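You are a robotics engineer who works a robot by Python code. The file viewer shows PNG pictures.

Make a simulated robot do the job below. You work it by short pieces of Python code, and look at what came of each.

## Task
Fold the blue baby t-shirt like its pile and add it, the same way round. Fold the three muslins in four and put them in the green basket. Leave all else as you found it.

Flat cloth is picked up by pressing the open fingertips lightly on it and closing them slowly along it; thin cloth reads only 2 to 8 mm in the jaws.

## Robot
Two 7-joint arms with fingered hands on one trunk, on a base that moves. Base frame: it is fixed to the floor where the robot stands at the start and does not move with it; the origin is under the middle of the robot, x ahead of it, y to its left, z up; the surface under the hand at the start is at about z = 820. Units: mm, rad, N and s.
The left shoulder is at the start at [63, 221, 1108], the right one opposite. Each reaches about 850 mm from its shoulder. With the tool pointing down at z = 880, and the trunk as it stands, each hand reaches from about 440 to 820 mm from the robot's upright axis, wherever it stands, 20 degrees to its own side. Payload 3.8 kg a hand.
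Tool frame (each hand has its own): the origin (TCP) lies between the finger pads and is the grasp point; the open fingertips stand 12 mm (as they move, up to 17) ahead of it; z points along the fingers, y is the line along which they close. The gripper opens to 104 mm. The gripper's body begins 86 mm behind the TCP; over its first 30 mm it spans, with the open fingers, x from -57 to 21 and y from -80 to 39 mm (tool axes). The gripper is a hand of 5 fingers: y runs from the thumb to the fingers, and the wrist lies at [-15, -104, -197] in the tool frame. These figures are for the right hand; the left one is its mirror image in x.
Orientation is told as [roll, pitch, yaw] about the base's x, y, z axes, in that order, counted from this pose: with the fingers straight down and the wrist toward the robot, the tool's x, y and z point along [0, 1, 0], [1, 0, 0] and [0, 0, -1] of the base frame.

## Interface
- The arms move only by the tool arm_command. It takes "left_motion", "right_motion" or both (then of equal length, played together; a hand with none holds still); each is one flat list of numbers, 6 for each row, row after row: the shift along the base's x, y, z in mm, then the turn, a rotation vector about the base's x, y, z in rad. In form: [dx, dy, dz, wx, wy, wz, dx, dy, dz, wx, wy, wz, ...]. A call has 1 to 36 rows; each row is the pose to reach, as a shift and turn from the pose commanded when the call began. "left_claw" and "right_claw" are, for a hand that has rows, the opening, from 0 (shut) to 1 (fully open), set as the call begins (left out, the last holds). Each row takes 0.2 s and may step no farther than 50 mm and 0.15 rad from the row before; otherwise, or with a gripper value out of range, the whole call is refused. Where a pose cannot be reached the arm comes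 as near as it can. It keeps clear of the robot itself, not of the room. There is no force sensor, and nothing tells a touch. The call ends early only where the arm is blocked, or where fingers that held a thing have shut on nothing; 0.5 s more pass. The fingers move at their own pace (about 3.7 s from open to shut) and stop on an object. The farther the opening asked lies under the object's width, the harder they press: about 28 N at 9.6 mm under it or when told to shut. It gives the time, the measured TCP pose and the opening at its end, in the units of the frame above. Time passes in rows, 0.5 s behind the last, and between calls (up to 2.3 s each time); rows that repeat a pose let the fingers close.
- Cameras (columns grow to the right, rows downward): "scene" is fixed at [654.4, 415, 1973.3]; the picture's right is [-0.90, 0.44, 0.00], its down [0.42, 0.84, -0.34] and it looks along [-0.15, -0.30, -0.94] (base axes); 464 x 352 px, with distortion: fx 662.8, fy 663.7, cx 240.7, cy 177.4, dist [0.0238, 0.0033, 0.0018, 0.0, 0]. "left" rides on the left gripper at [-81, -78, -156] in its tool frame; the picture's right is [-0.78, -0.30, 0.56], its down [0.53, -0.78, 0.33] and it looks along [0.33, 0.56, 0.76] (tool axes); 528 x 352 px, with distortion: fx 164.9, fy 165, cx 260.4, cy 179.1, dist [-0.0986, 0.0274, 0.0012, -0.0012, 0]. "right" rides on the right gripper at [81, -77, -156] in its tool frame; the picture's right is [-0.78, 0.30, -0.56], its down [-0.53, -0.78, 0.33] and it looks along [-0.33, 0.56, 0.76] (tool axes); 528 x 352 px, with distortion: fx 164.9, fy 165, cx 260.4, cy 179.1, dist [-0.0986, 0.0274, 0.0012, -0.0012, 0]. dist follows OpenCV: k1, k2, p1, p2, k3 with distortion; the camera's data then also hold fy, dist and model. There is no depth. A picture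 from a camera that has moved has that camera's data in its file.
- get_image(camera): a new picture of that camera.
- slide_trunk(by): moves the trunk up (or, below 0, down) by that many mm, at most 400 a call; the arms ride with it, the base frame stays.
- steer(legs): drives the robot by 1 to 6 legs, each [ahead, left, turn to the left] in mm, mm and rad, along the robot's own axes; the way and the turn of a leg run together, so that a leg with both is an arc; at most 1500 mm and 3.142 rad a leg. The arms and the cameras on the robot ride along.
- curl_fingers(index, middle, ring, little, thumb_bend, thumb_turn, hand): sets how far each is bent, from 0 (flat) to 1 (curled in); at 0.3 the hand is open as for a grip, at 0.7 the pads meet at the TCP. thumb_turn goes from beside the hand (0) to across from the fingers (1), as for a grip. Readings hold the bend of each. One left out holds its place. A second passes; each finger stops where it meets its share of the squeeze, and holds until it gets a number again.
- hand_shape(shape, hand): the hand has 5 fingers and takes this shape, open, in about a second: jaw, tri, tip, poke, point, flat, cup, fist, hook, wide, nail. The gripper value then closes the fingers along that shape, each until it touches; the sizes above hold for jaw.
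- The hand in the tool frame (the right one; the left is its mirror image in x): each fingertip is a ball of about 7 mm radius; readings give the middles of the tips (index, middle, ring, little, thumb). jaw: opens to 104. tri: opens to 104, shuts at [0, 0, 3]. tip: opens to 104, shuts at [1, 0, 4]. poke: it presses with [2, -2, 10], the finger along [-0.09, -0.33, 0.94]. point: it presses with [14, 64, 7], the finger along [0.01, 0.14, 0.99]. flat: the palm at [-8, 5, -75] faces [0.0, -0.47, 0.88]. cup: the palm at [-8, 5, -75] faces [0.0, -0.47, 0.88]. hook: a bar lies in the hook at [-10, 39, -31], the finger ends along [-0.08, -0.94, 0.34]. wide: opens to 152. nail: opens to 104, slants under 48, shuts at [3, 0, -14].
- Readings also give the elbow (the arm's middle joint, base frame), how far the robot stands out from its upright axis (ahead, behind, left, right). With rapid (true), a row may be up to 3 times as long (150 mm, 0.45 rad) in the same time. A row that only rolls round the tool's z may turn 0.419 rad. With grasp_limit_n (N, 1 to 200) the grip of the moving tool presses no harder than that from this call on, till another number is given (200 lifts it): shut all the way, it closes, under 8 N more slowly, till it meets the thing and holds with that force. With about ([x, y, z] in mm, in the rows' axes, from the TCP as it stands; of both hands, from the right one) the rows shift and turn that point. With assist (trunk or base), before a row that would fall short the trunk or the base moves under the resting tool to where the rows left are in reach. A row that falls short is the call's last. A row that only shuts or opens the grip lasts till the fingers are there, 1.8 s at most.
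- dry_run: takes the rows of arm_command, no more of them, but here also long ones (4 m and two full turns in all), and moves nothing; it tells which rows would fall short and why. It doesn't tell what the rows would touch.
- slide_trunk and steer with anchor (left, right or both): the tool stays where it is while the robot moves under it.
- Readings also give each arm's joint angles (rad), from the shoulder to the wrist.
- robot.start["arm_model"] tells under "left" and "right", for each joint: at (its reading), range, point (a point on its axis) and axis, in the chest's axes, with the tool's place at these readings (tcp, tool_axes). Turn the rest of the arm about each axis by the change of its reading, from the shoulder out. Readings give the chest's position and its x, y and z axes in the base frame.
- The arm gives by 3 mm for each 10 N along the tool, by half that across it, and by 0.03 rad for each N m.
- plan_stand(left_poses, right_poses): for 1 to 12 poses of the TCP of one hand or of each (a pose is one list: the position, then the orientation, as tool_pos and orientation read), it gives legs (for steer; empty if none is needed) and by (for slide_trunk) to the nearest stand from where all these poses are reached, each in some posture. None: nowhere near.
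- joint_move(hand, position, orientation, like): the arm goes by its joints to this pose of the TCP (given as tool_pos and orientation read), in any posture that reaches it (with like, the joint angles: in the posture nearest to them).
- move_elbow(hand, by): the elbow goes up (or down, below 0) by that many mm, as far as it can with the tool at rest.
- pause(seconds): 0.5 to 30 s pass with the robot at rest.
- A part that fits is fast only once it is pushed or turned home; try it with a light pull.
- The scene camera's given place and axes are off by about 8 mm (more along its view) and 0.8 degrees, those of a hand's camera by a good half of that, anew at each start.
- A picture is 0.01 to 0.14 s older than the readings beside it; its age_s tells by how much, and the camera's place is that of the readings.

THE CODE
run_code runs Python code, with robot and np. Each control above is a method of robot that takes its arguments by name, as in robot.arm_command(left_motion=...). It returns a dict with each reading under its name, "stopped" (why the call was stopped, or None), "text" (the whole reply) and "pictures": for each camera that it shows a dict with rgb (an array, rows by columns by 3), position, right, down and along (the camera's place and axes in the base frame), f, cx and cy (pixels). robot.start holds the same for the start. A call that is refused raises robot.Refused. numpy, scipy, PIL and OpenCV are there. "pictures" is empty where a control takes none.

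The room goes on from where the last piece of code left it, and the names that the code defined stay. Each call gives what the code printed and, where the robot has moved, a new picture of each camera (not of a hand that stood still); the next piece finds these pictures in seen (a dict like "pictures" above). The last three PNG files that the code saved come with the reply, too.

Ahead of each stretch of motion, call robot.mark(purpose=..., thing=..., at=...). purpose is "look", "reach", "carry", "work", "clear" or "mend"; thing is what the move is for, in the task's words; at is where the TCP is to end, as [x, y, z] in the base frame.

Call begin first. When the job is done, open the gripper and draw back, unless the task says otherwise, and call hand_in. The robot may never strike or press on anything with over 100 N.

Request:
begin()

```text
The code runs in /workdir/runs/start0.
time_s: 0.0
left_tool_pos: [444.6, 393.8, 1027.2]
left_orientation: [-0.007, -0.005, -0.005]
left_grip_width: 103.8
left_shape: jaw
left_bend: [0.3, 0.3, 0.3, 0.3, 0.3, 0.97]
left_fingertips: [[-6.3, 58.8, 2.9], [11.0, 59.1, 3.9], [28.0, 59.6, 0.2], [42.6, 56.8, -19.4], [-0.1, -59.4, 1.2]]
left_joint angles: [0.328, 1.162, 0.466, 2.128, 1.234, -1.686, 0.344]
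left_elbow: [103.8, 493.9, 1008.9]
right_tool_pos: [487.5, -95.0, 1039.4]
right_orientation: [-0.002, 0.007, -0.003]
right_grip_width: 103.7
right_shape: jaw
right_bend: [0.3, 0.3, 0.3, 0.3, 0.3, 0.97]
right_fingertips: [[6.5, 58.1, 3.0], [-10.9, 58.3, 3.5], [-28.0, 58.4, -0.7], [-43.1, 56.8, -19.3], [0.2, -59.3, 2.1]]
right_joint angles: [1.792, 0.771, -1.203, 2.089, 1.166, -1.714, 1.211]
right_elbow: [291.2, -404.9, 1127.0]
trunk travel left (down, up): [-190.0, 267.0]
robot x, y, heading: [-1.6, -5.2, 0.007]
stands out: [560.0, 330.0, 570.0, 470.0]
chest position: [24.0, 0.1, 1115.0]
chest axes: [[0.9826, -0.0001, -0.1859], [0.0001, 1.0, -0.0001], [0.1859, 0.0001, 0.9826]]
at 0 s; pictures: scene, right, left
```

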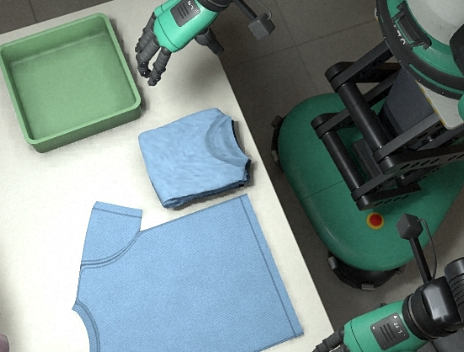

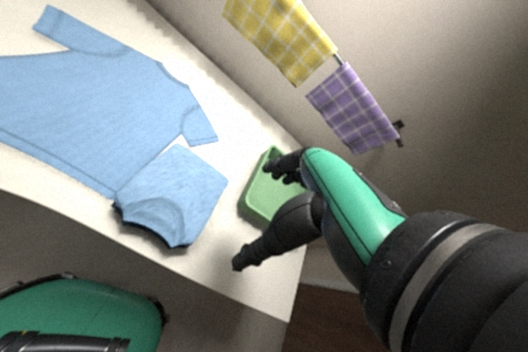

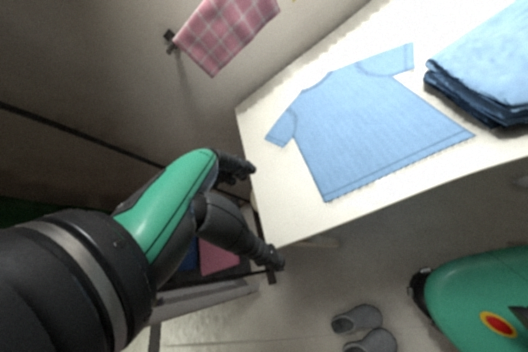

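```python
import cv2, os
from PIL import Image
print(robot.start.keys())
P=robot.start['pictures']
for k,p in P.items():
    print(k,{a:(np.round(b,3).tolist() if a!='rgb' and not isinstance(b,str) else None) for a,b in p.items()})
    im=Image.fromarray(p['rgb']); im=im.resize((im.width*3,im.height*3),Image.LANCZOS); im.save(f's_{k}.png')
print(robot.start['arm_model'])
print(os.listdir('.'))
print([a for a in dir(robot) if not a.startswith('_')])
```

```text
dict_keys(['stopped', 'text', 'time_s', 'left_tool_pos', 'left_orientation', 'left_grip_width', 'left_shape', 'left_bend', 'left_fingertips', 'left_joint angles', 'left_elbow', 'right_tool_pos', 'right_orientation', 'right_grip_width', 'right_shape', 'right_bend', 'right_fingertips', 'right_joint angles', 'right_elbow', 'trunk travel left (down, up)', 'robot x, y, heading', 'stands out', 'chest position', 'chest axes', 'pictures', 'arm_model'])
scene {'position': [654.4, 415.0, 1973.3], 'right': [-0.896, 0.445, 0.0], 'down': [0.418, 0.842, -0.34], 'along': [-0.151, -0.305, -0.94], 'f': 662.8, 'cx': 240.7, 'cy': 177.4, 'fy': 663.7, 'dist': [0.024, 0.003, 0.002, 0.0, 0.0], 'model': None, 'age_s': 0.035, 'rgb': None}
right {'position': [410.7, -13.6, 1195.6], 'right': [0.296, -0.777, 0.556], 'down': [-0.782, -0.531, -0.326], 'along': [0.548, -0.338, -0.765], 'f': 164.9, 'cx': 260.4, 'cy': 179.1, 'fy': 165.0, 'dist': [-0.099, 0.027, 0.001, -0.001, 0.0], 'model': None, 'age_s': 0.025, 'rgb': None}
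left {'position': [366.2, 315.0, 1183.3], 'right': [-0.298, -0.778, -0.554], 'down': [-0.772, 0.538, -0.34], 'along': [0.562, 0.326, -0.76], 'f': 164.9, 'cx': 260.4, 'cy': 179.1, 'fy': 165.0, 'dist': [-0.099, 0.027, 0.001, -0.001, 0.0], 'model': None, 'age_s': 0.043, 'rgb': None}
{'left': {'at': [0.3283, 1.16152, 0.46513, 2.12843, 1.23342, -1.68634, 0.34383], 'range': [[-1.15192, 2.96706], [-0.40143, 2.56563], [-2.56563, 2.56563], [0.03491, 2.51327], [-2.86234, 2.86234], [-2.00713, 2.00713], [-3.00197, 3.00197]], 'point': [[39.7, 152.0, 0.2], [39.7, 221.0, 0.2], [50.9, 301.4, -32.8], [98.3, 494.2, -89.7], [169.0, 485.0, -7.2], [288.8, 410.5, 165.5], [329.7, 410.0, 128.8]], 'axis': [[0.0, -1.0, -0.0001], [0.9465, 0.0, 0.3227], [-0.1284, -0.9174, 0.3766], [0.6892, -0.3556, -0.6313], [-0.5371, 0.334, -0.7745], [-0.2308, -0.9414, -0.246], [-0.744, 0.0078, 0.6682]], 'slides': [False, False, False, False, False, False, False], 'tcp': [429.1, 393.8, -7.9], 'tool_axes': [[0.0058, 1.0, -0.0052], [0.9814, -0.0047, 0.1921], [0.1921, -0.0062, -0.9814]]}, 'right': {'at': [1.7928, 0.77213, -1.20201, 2.08951, 1.16518, -1.71339, 1.21073], 'range': [[-1.15192, 2.96706], [-0.40143, 2.56563], [-2.56563, 2.56563], [0.03491, 2.51327], [-2.86234, 2.86234], [-2.00713, 2.00713], [-3.00197, 3.00197]], 'point': [[39.7, -152.2, 0.2], [39.7, -221.2, 0.2], [100.9, -282.3, 14.0], [260.2, -405.1, 60.9], [300.5, -316.0, 109.2], [330.8, -109.5, 187.6], [371.2, -109.7, 150.4]], 'axis': [[0.0, -1.0, -0.0001], [0.2204, 0.0001, -0.9754], [0.6989, -0.6976, 0.1579], [-0.4509, -0.2584, 0.8543], [0.1357, 0.9262, 0.3518], [0.6327, -0.3542, 0.6886], [0.7354, -0.0037, -0.6776]], 'slides': [False, False, False, False, False, False, False], 'tcp': [469.0, -95.2, 12.3], 'tool_axes': [[0.0041, 1.0, -0.0011], [0.9837,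 -0.0039, 0.1795], [0.1795, -0.0018, -0.9838]]}}
['now.json', '.link', 's_left.png', '.new', '.mark', '.shown', 's_scene.png', 'printed.txt', 'pics', 's_right.png']
['Refused', 'start']
at 0 s; pictures: s_scene.png, s_right.png, s_left.png
```

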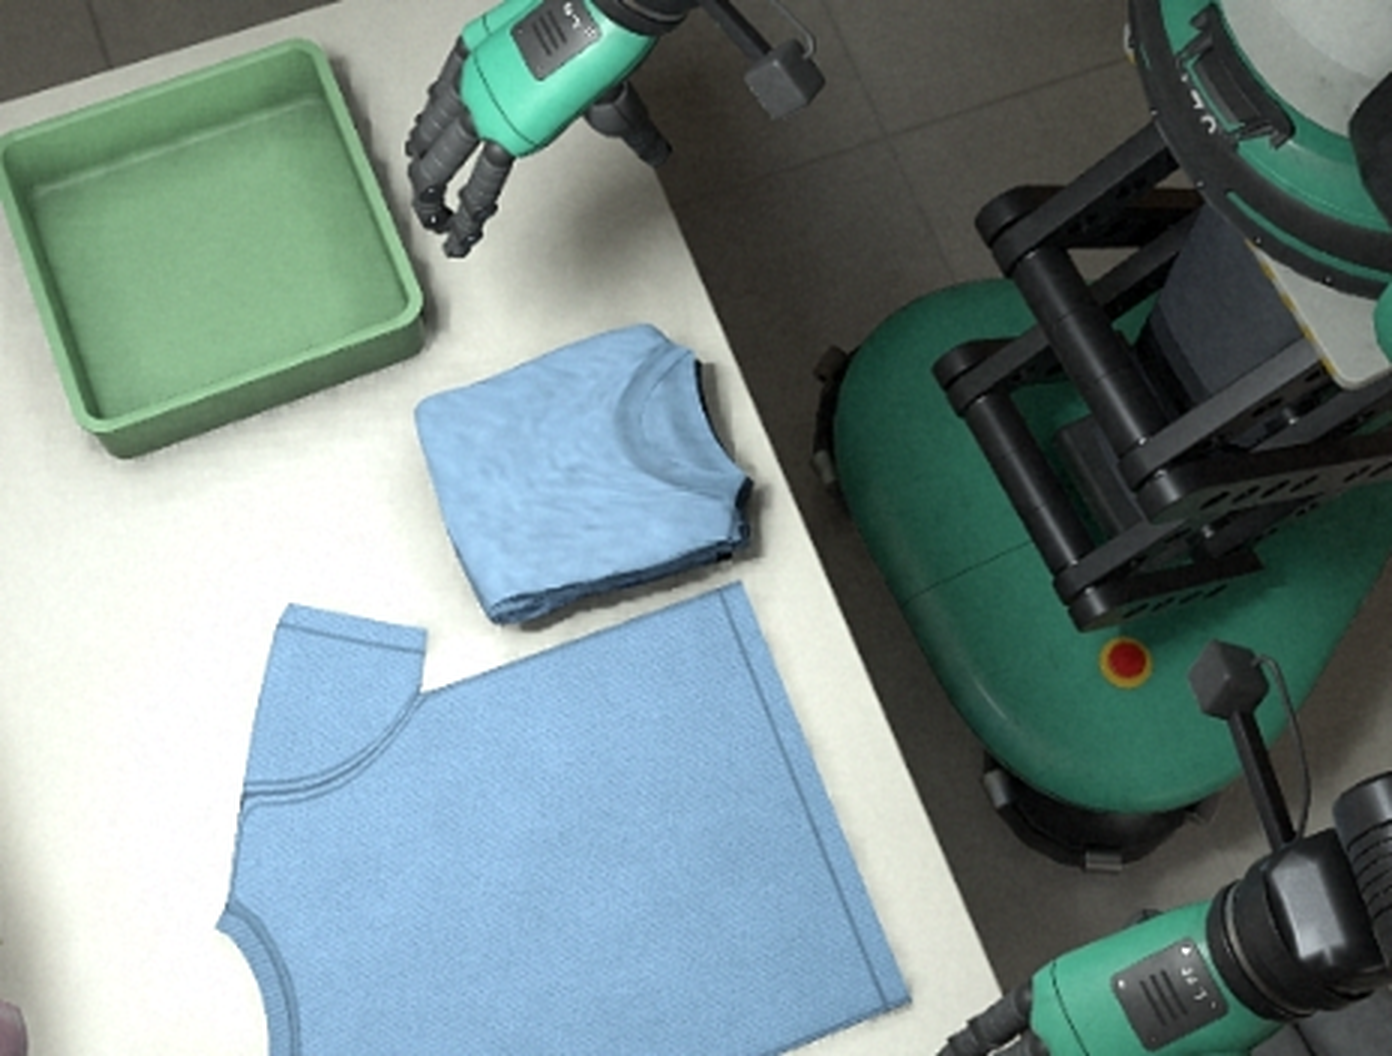

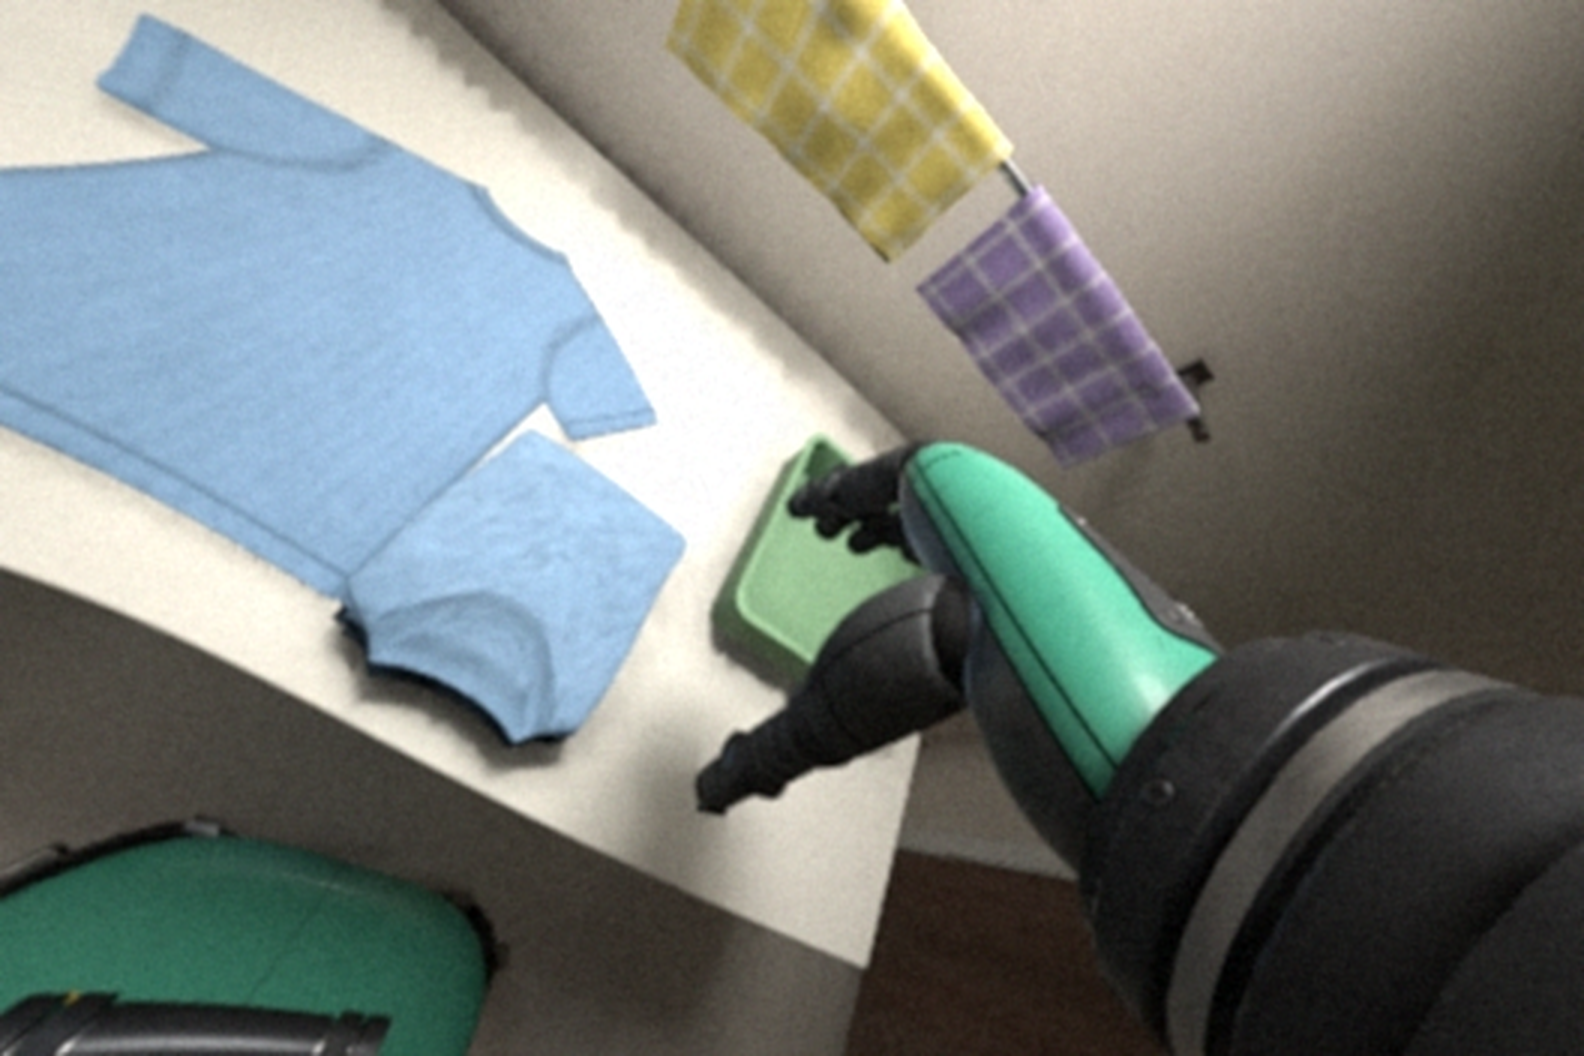

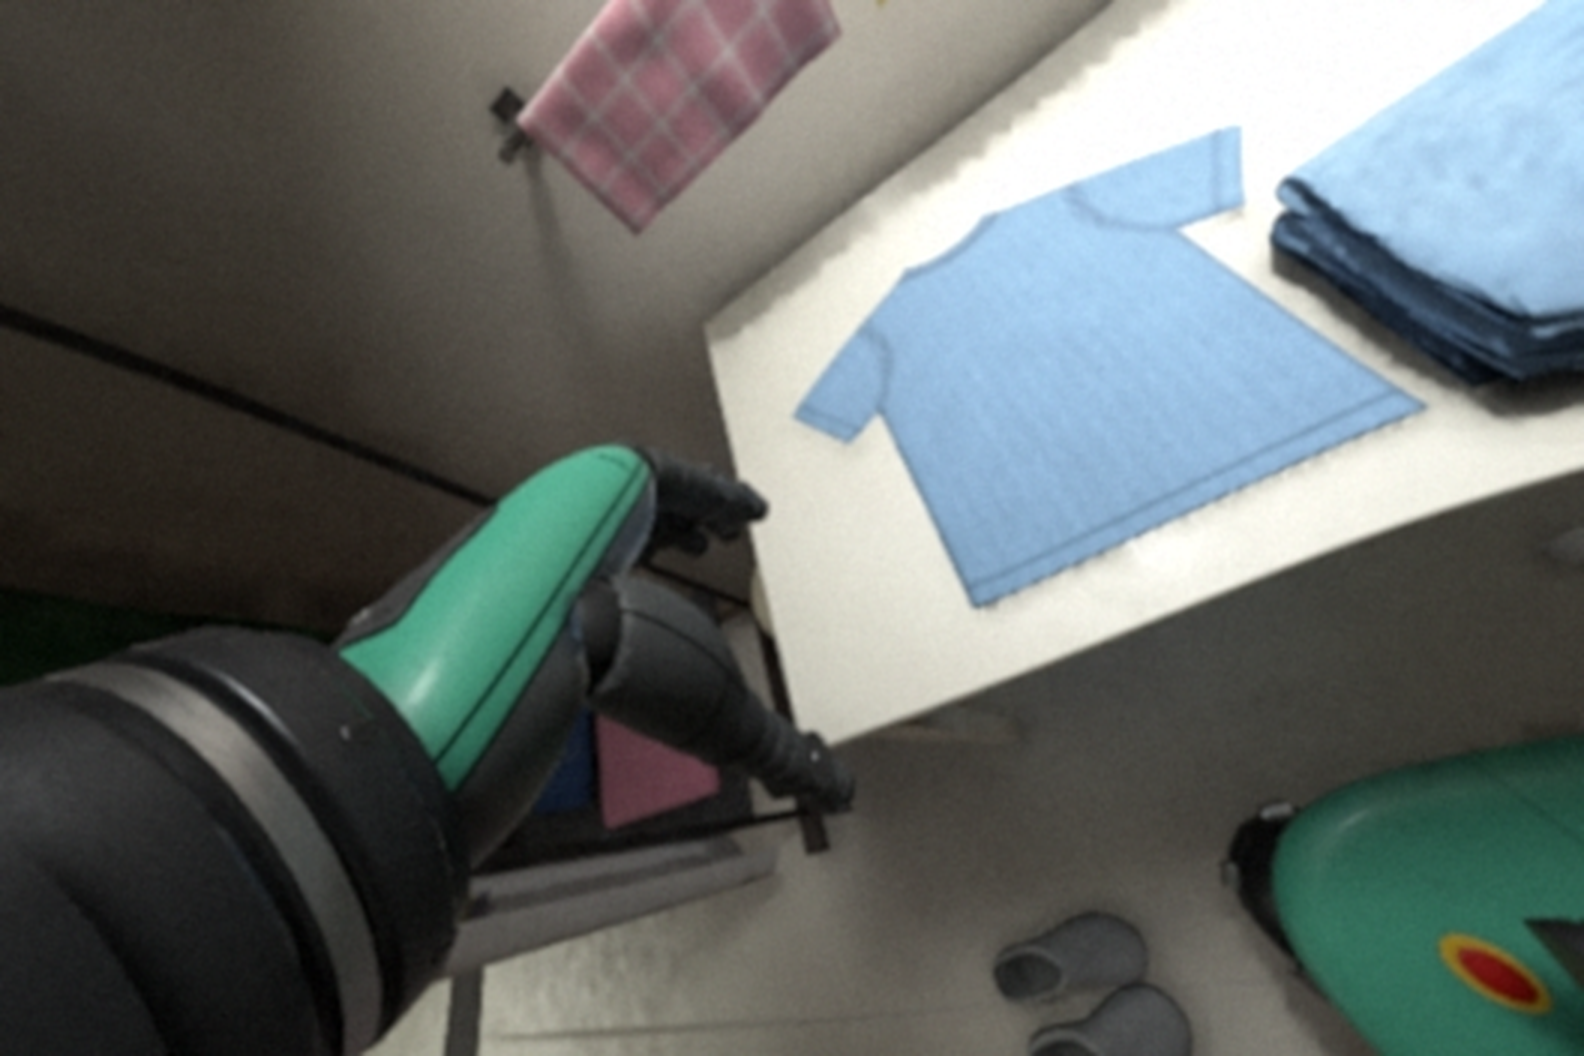

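```python
lib = r'''
import numpy as np, cv2
from PIL import Image, ImageDraw
from scipy.spatial.transform import Rotation as Rot
def K(p): return np.array([[p['f'],0,p['cx']],[0,p.get('fy',p['f']),p['cy']],[0,0,1.]])
def Rm(p):
    M=np.array([p['right'],p['down'],p['along']],float)
    u,s,vt=np.linalg.svd(M); return u@vt
def ray(p,uv):
    uv=np.array(uv,float).reshape(-1,1,2)
    n=cv2.undistortPointsIter(uv,K(p),np.array(p['dist'],float),None,None,(3,100,1e-9)).reshape(-1,2)
    d=np.c_[n,np.ones(len(n))]@Rm(p)
    return d/np.linalg.norm(d,axis=1)[:,None]
def onplane(p,uv,val=820,ax=2):
    d=ray(p,uv); o=np.array(p['position'],float)
    t=(val-o[ax])/d[:,ax]
    return o+d*t[:,None]
def proj(p,X):
    X=np.array(X,float).reshape(-1,3)
    c=(X-np.array(p['position']))@Rm(p).T
    z=np.where(c[:,2]>1,c[:,2],np.nan)
    x=c[:,0]/z;y=c[:,1]/z
    k1,k2,p1,p2,k3=p['dist']; r2=x*x+y*y
    f=1+k1*r2+k2*r2*r2+k3*r2**3
    xd=x*f+2*p1*x*y+p2*(r2+2*x*x); yd=y*f+p1*(r2+2*y*y)+2*p2*x*y
    return np.c_[p['f']*xd+p['cx'],p.get('fy',p['f'])*yd+p['cy']]
def tri(obs):
    A=np.zeros((3,3));b=np.zeros(3);L=[]
    for p,uv in obs:
        d=ray(p,uv)[0];o=np.array(p['position'],float);M=np.eye(3)-np.outer(d,d);A+=M;b+=M@o;L.append((M,o))
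    X=np.linalg.solve(A,b)
    return X,[float(np.linalg.norm(M@(X-o))) for M,o in L]
def ortho(p,z=820,xr=(300,1100),yr=(-550,700),s=1.0,grid=50,name=None,marks=()):
    # up = +x, left = +y
    W=int((yr[1]-yr[0])*s);H=int((xr[1]-xr[0])*s)
    yy,xx=np.meshgrid(yr[1]-(np.arange(W)+.5)/s,xr[1]-(np.arange(H)+.5)/s)
    uv=proj(p,np.c_[xx.ravel(),yy.ravel(),np.full(xx.size,z)])
    uv=np.nan_to_num(uv,nan=-99).astype(np.float32).reshape(H,W,2)
    im=cv2.remap(p['rgb'],uv[...,0],uv[...,1],cv2.INTER_CUBIC)
    im=Image.fromarray(im)
    if grid:
        d=ImageDraw.Draw(im,'RGBA')
        for x in range(int(np.ceil(xr[0]/grid)*grid),xr[1],grid):
            v=(xr[1]-x)*s; d.line([(0,v),(W,v)],fill=(255,0,0,60)); d.text((2,v),str(x),fill=(255,0,0,255))
        for y in range(int(np.ceil(yr[0]/grid)*grid),yr[1],grid):
            u=(yr[1]-y)*s; d.line([(u,0),(u,H)],fill=(255,0,0,60)); d.text((u+2,2),str(y),fill=(255,0,0,255))
        for m in marks:
            u=(yr[1]-m[1])*s;v=(xr[1]-m[0])*s; d.ellipse([u-3,v-3,u+3,v+3],outline=(255,0,255,255))
    if name: im.save(name)
    return im
def wallview(p,x=1000,yr=(-550,700),zr=(800,1500),s=1.0,grid=50,name=None):
    W=int((yr[1]-yr[0])*s);H=int((zr[1]-zr[0])*s)
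    yy,zz=np.meshgrid(yr[1]-(np.arange(W)+.5)/s,zr[1]-(np.arange(H)+.5)/s)
    uv=proj(p,np.c_[np.full(yy.size,x),yy.ravel(),zz.ravel()])
    uv=np.nan_to_num(uv,nan=-99).astype(np.float32).reshape(H,W,2)
    im=Image.fromarray(cv2.remap(p['rgb'],uv[...,0],uv[...,1],cv2.INTER_CUBIC))
    if grid:
        d=ImageDraw.Draw(im,'RGBA')
        for z in range(int(np.ceil(zr[0]/grid)*grid),zr[1],grid):
            v=(zr[1]-z)*s; d.line([(0,v),(W,v)],fill=(255,0,0,60)); d.text((2,v),str(z),fill=(255,0,0,255))
        for y in range(int(np.ceil(yr[0]/grid)*grid),yr[1],grid):
            u=(yr[1]-y)*s; d.line([(u,0),(u,H)],fill=(255,0,0,60)); d.text((u+2,2),str(y),fill=(255,0,0,255))
    if name: im.save(name)
    return im
def crop(p,box=None,k=4,name='c.png',marks=(),ticks=True):
    im=Image.fromarray(p['rgb'])
    if box is None: box=(0,0,im.width,im.height)
    im=im.crop(box); im=im.resize((int(im.width*k),int(im.height*k)),Image.BICUBIC)
    d=ImageDraw.Draw(im,'RGBA')
    if ticks:
        st=10 if k>=6 else 20
        for u in range(-(-box[0]//st)*st,box[2],st):
            a=(u-box[0]+.5)*k; d.line([(a,0),(a,8)],fill=(255,0,0,255)); d.text((a+2,8),str(u),fill=(255,0,0,255))
        for v in range(-(-box[1]//st)*st,box[3],st):
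            a=(v-box[1]+.5)*k; d.line([(0,a),(8,a)],fill=(255,0,0,255)); d.text((10,a-4),str(v),fill=(255,0,0,255))
    if len(marks):
        for u,v in proj(p,marks):
            if np.isfinite(u):
                a=(u-box[0]+.5)*k;b=(v-box[1]+.5)*k; d.ellipse([a-4,b-4,a+4,b+4],outline=(255,0,255,255))
    if name: im.save(name)
    return im
'''
open('lib.py','w').write(lib); exec(lib)
def snap(cam,n=6):
    ims=[]
    for i in range(n):
        r=robot.get_image(camera=cam); p=r['pictures'][cam]; ims.append(p['rgb'].astype(float))
    p=dict(p); p['rgb']=np.clip(np.mean(ims,0)+.5,0,255).astype(np.uint8); return p
S0={c:snap(c) for c in ['scene','left','right']}
r=robot.get_image(camera='scene'); print(r['text'])
for c in S0: ortho(S0[c],name=f'o_{c}.png',s=1.1)
```

```text
taken
at 0 s; pictures: o_scene.png, o_left.png, o_right.png
```

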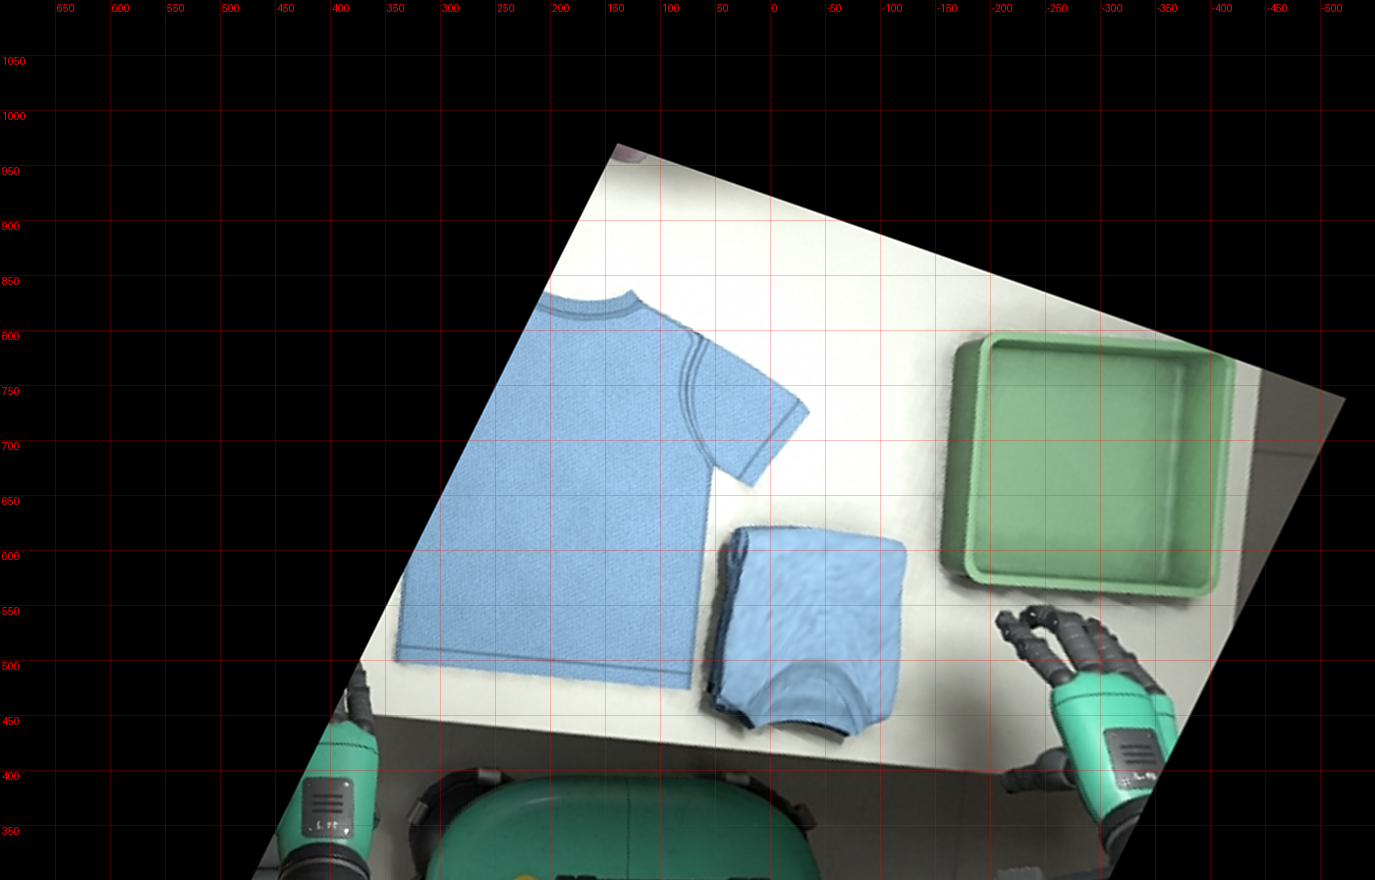

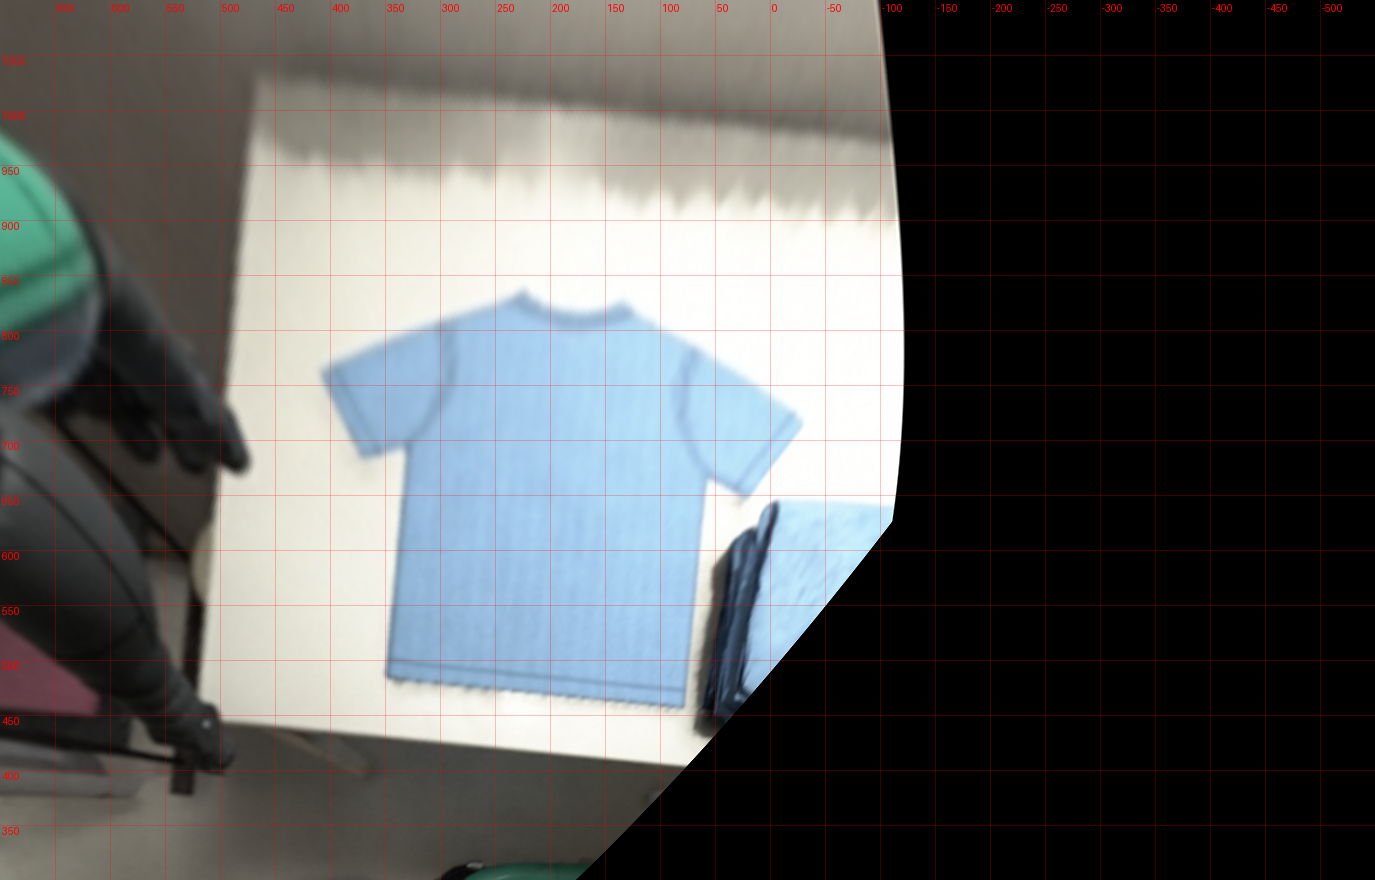

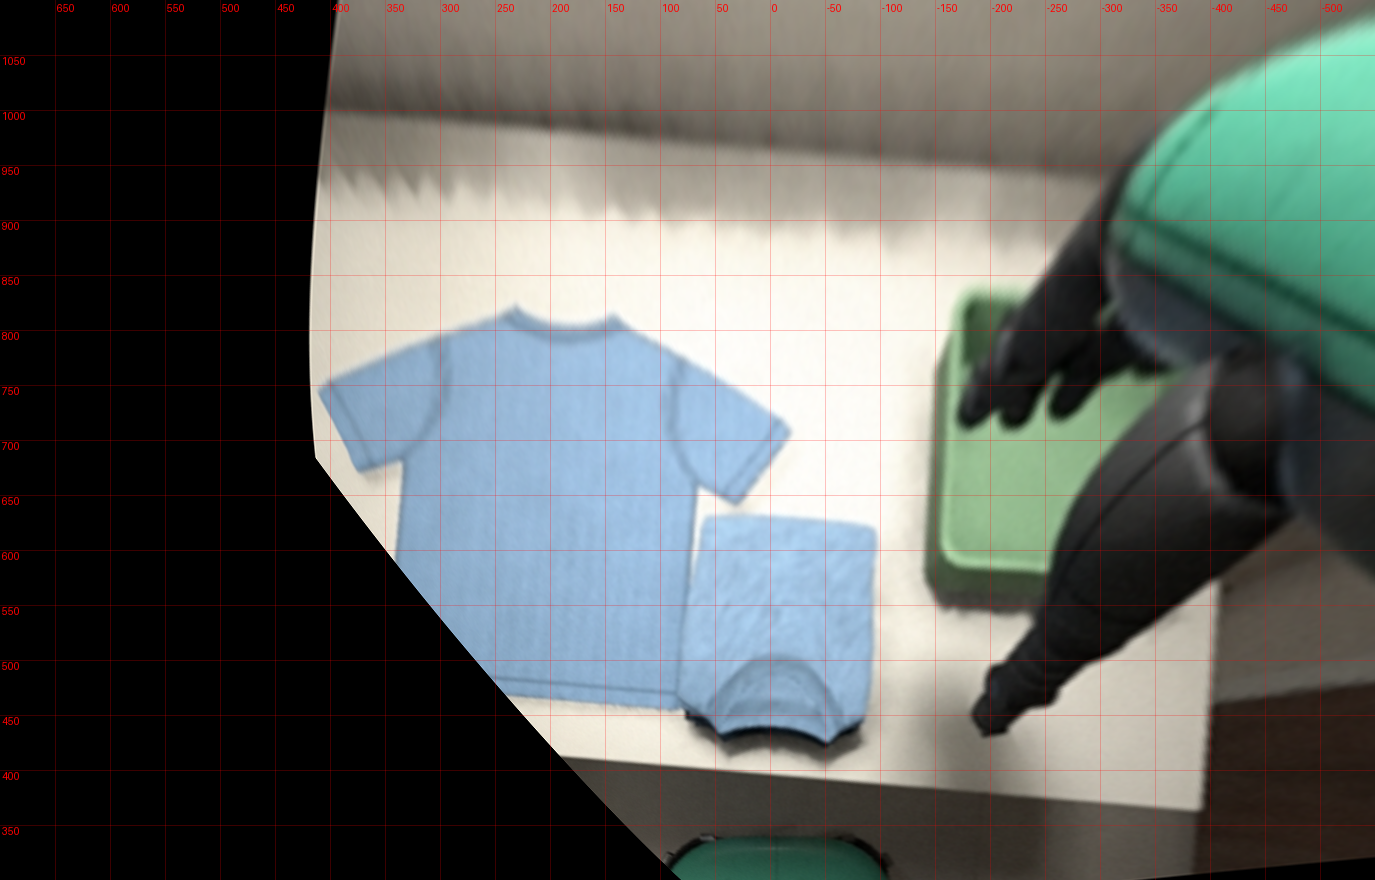

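```python
crop(S0['scene'],(125,95,275,225),8,'a.png')
crop(S0['left'],(400,0,528,150),8,'b.png')
crop(S0['right'],(200,0,420,170),6,'c.png')
```

```text
at 0 s; pictures: a.png, b.png, c.png
```

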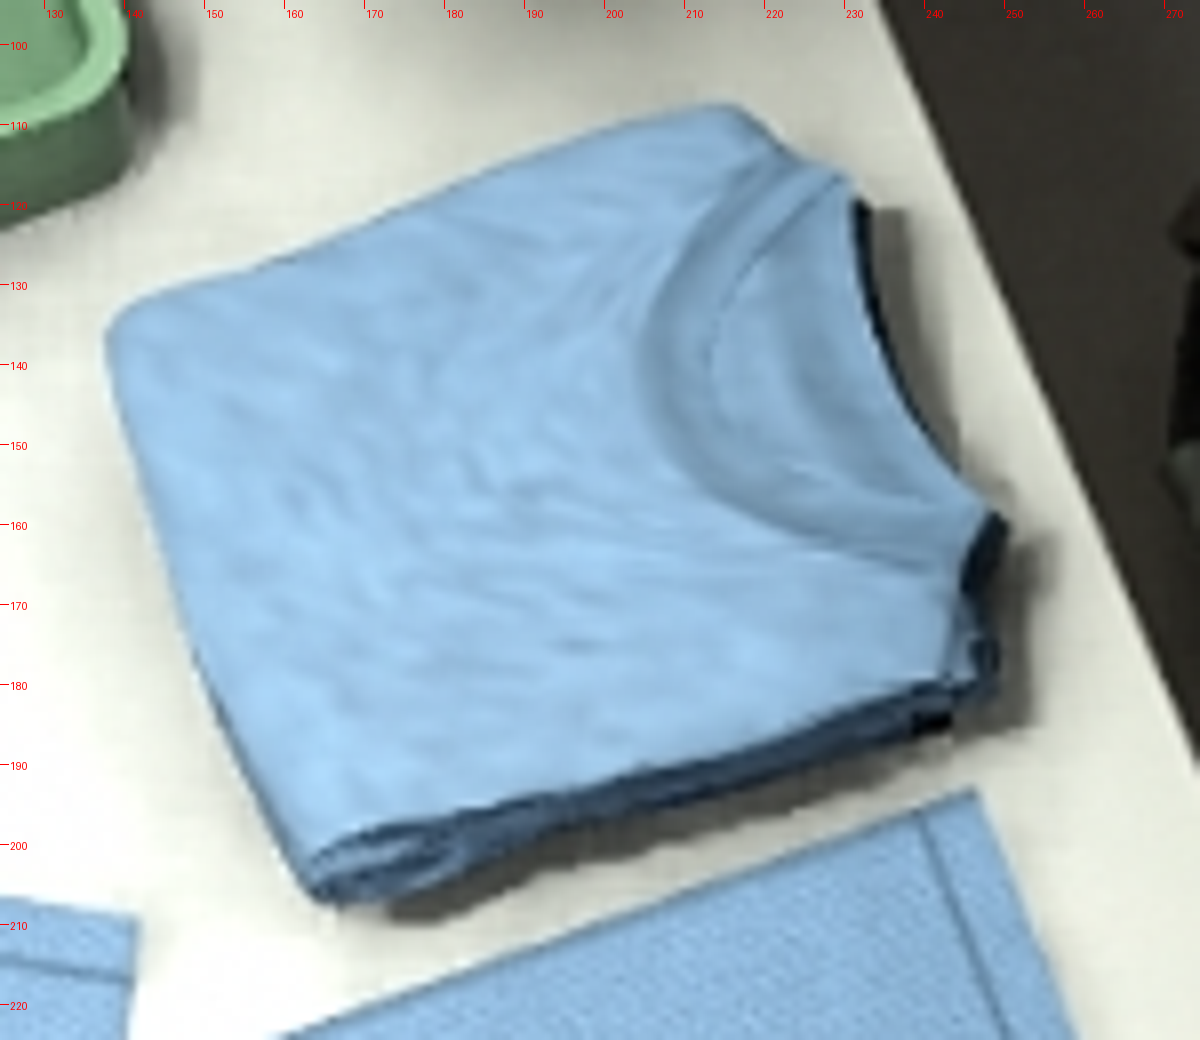

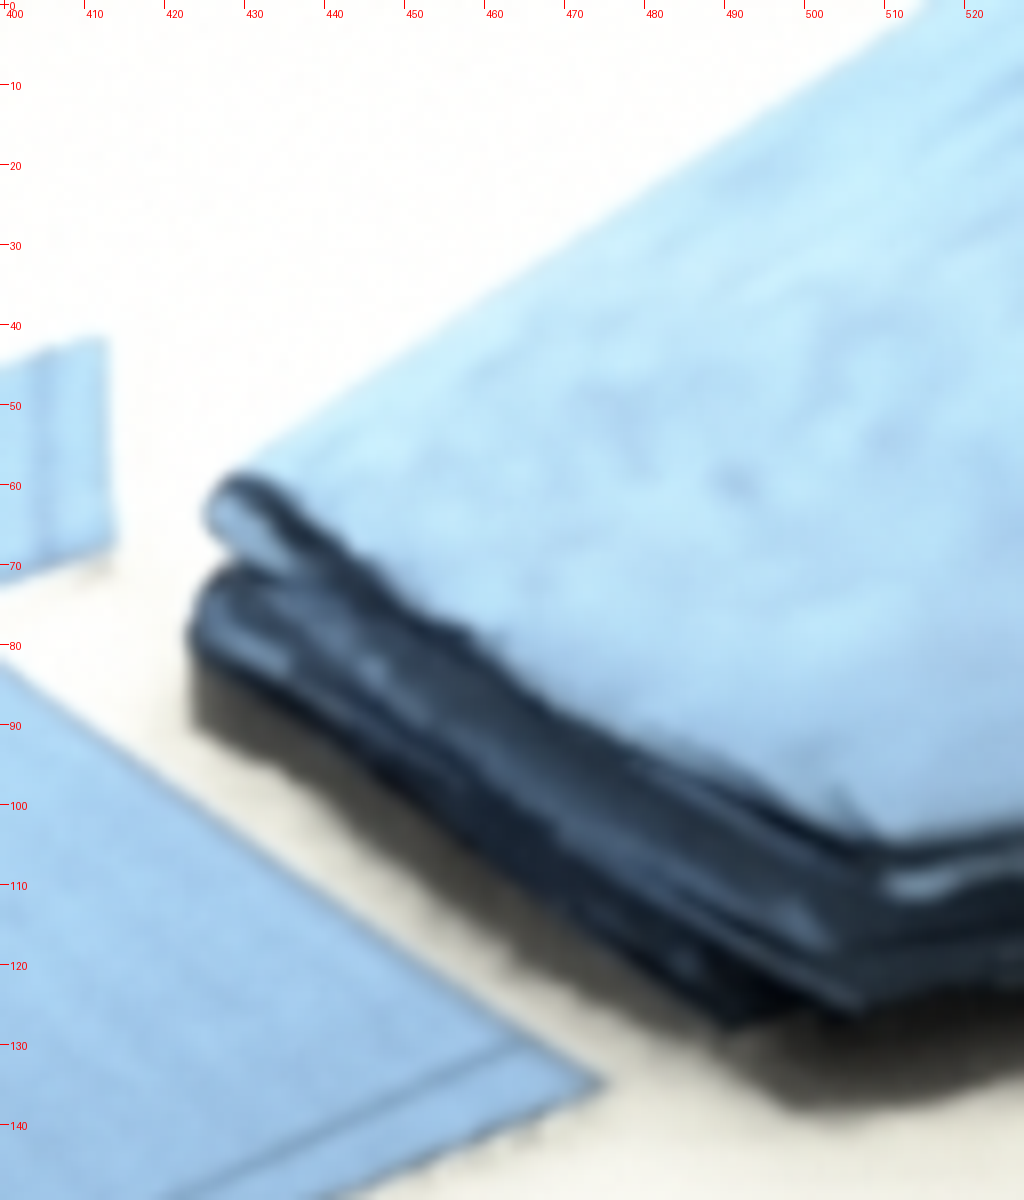

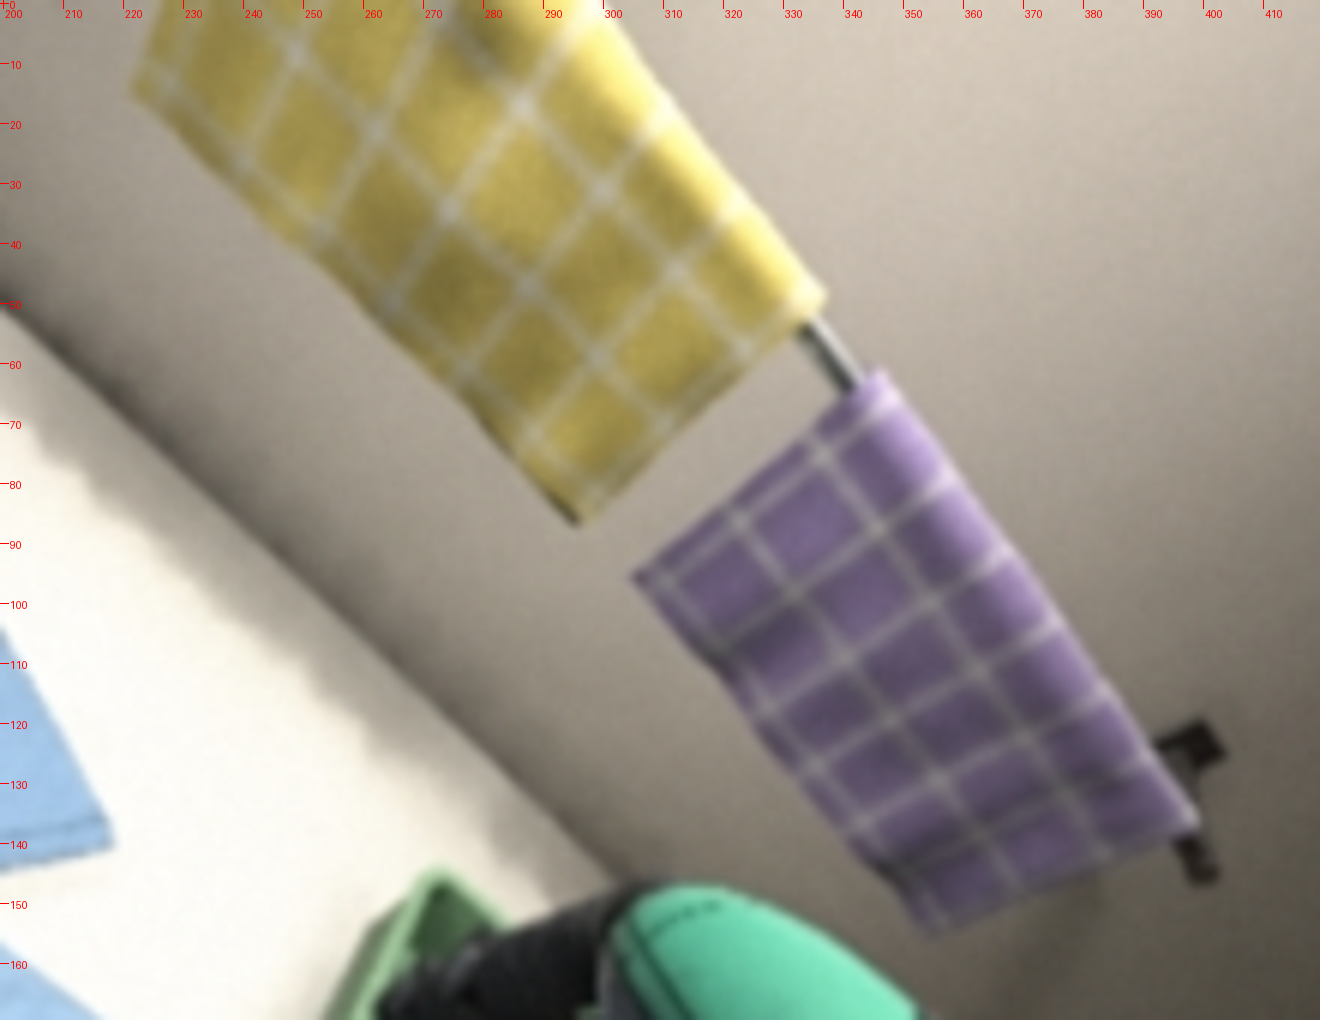

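```python
crop(S0['scene'],(60,180,320,352),5,'a.png')
crop(S0['left'],(150,0,490,260),4,'b.png')
crop(S0['right'],(0,0,320,330),4,'c.png')
```

```text
at 0 s; pictures: a.png, b.png, c.png
```

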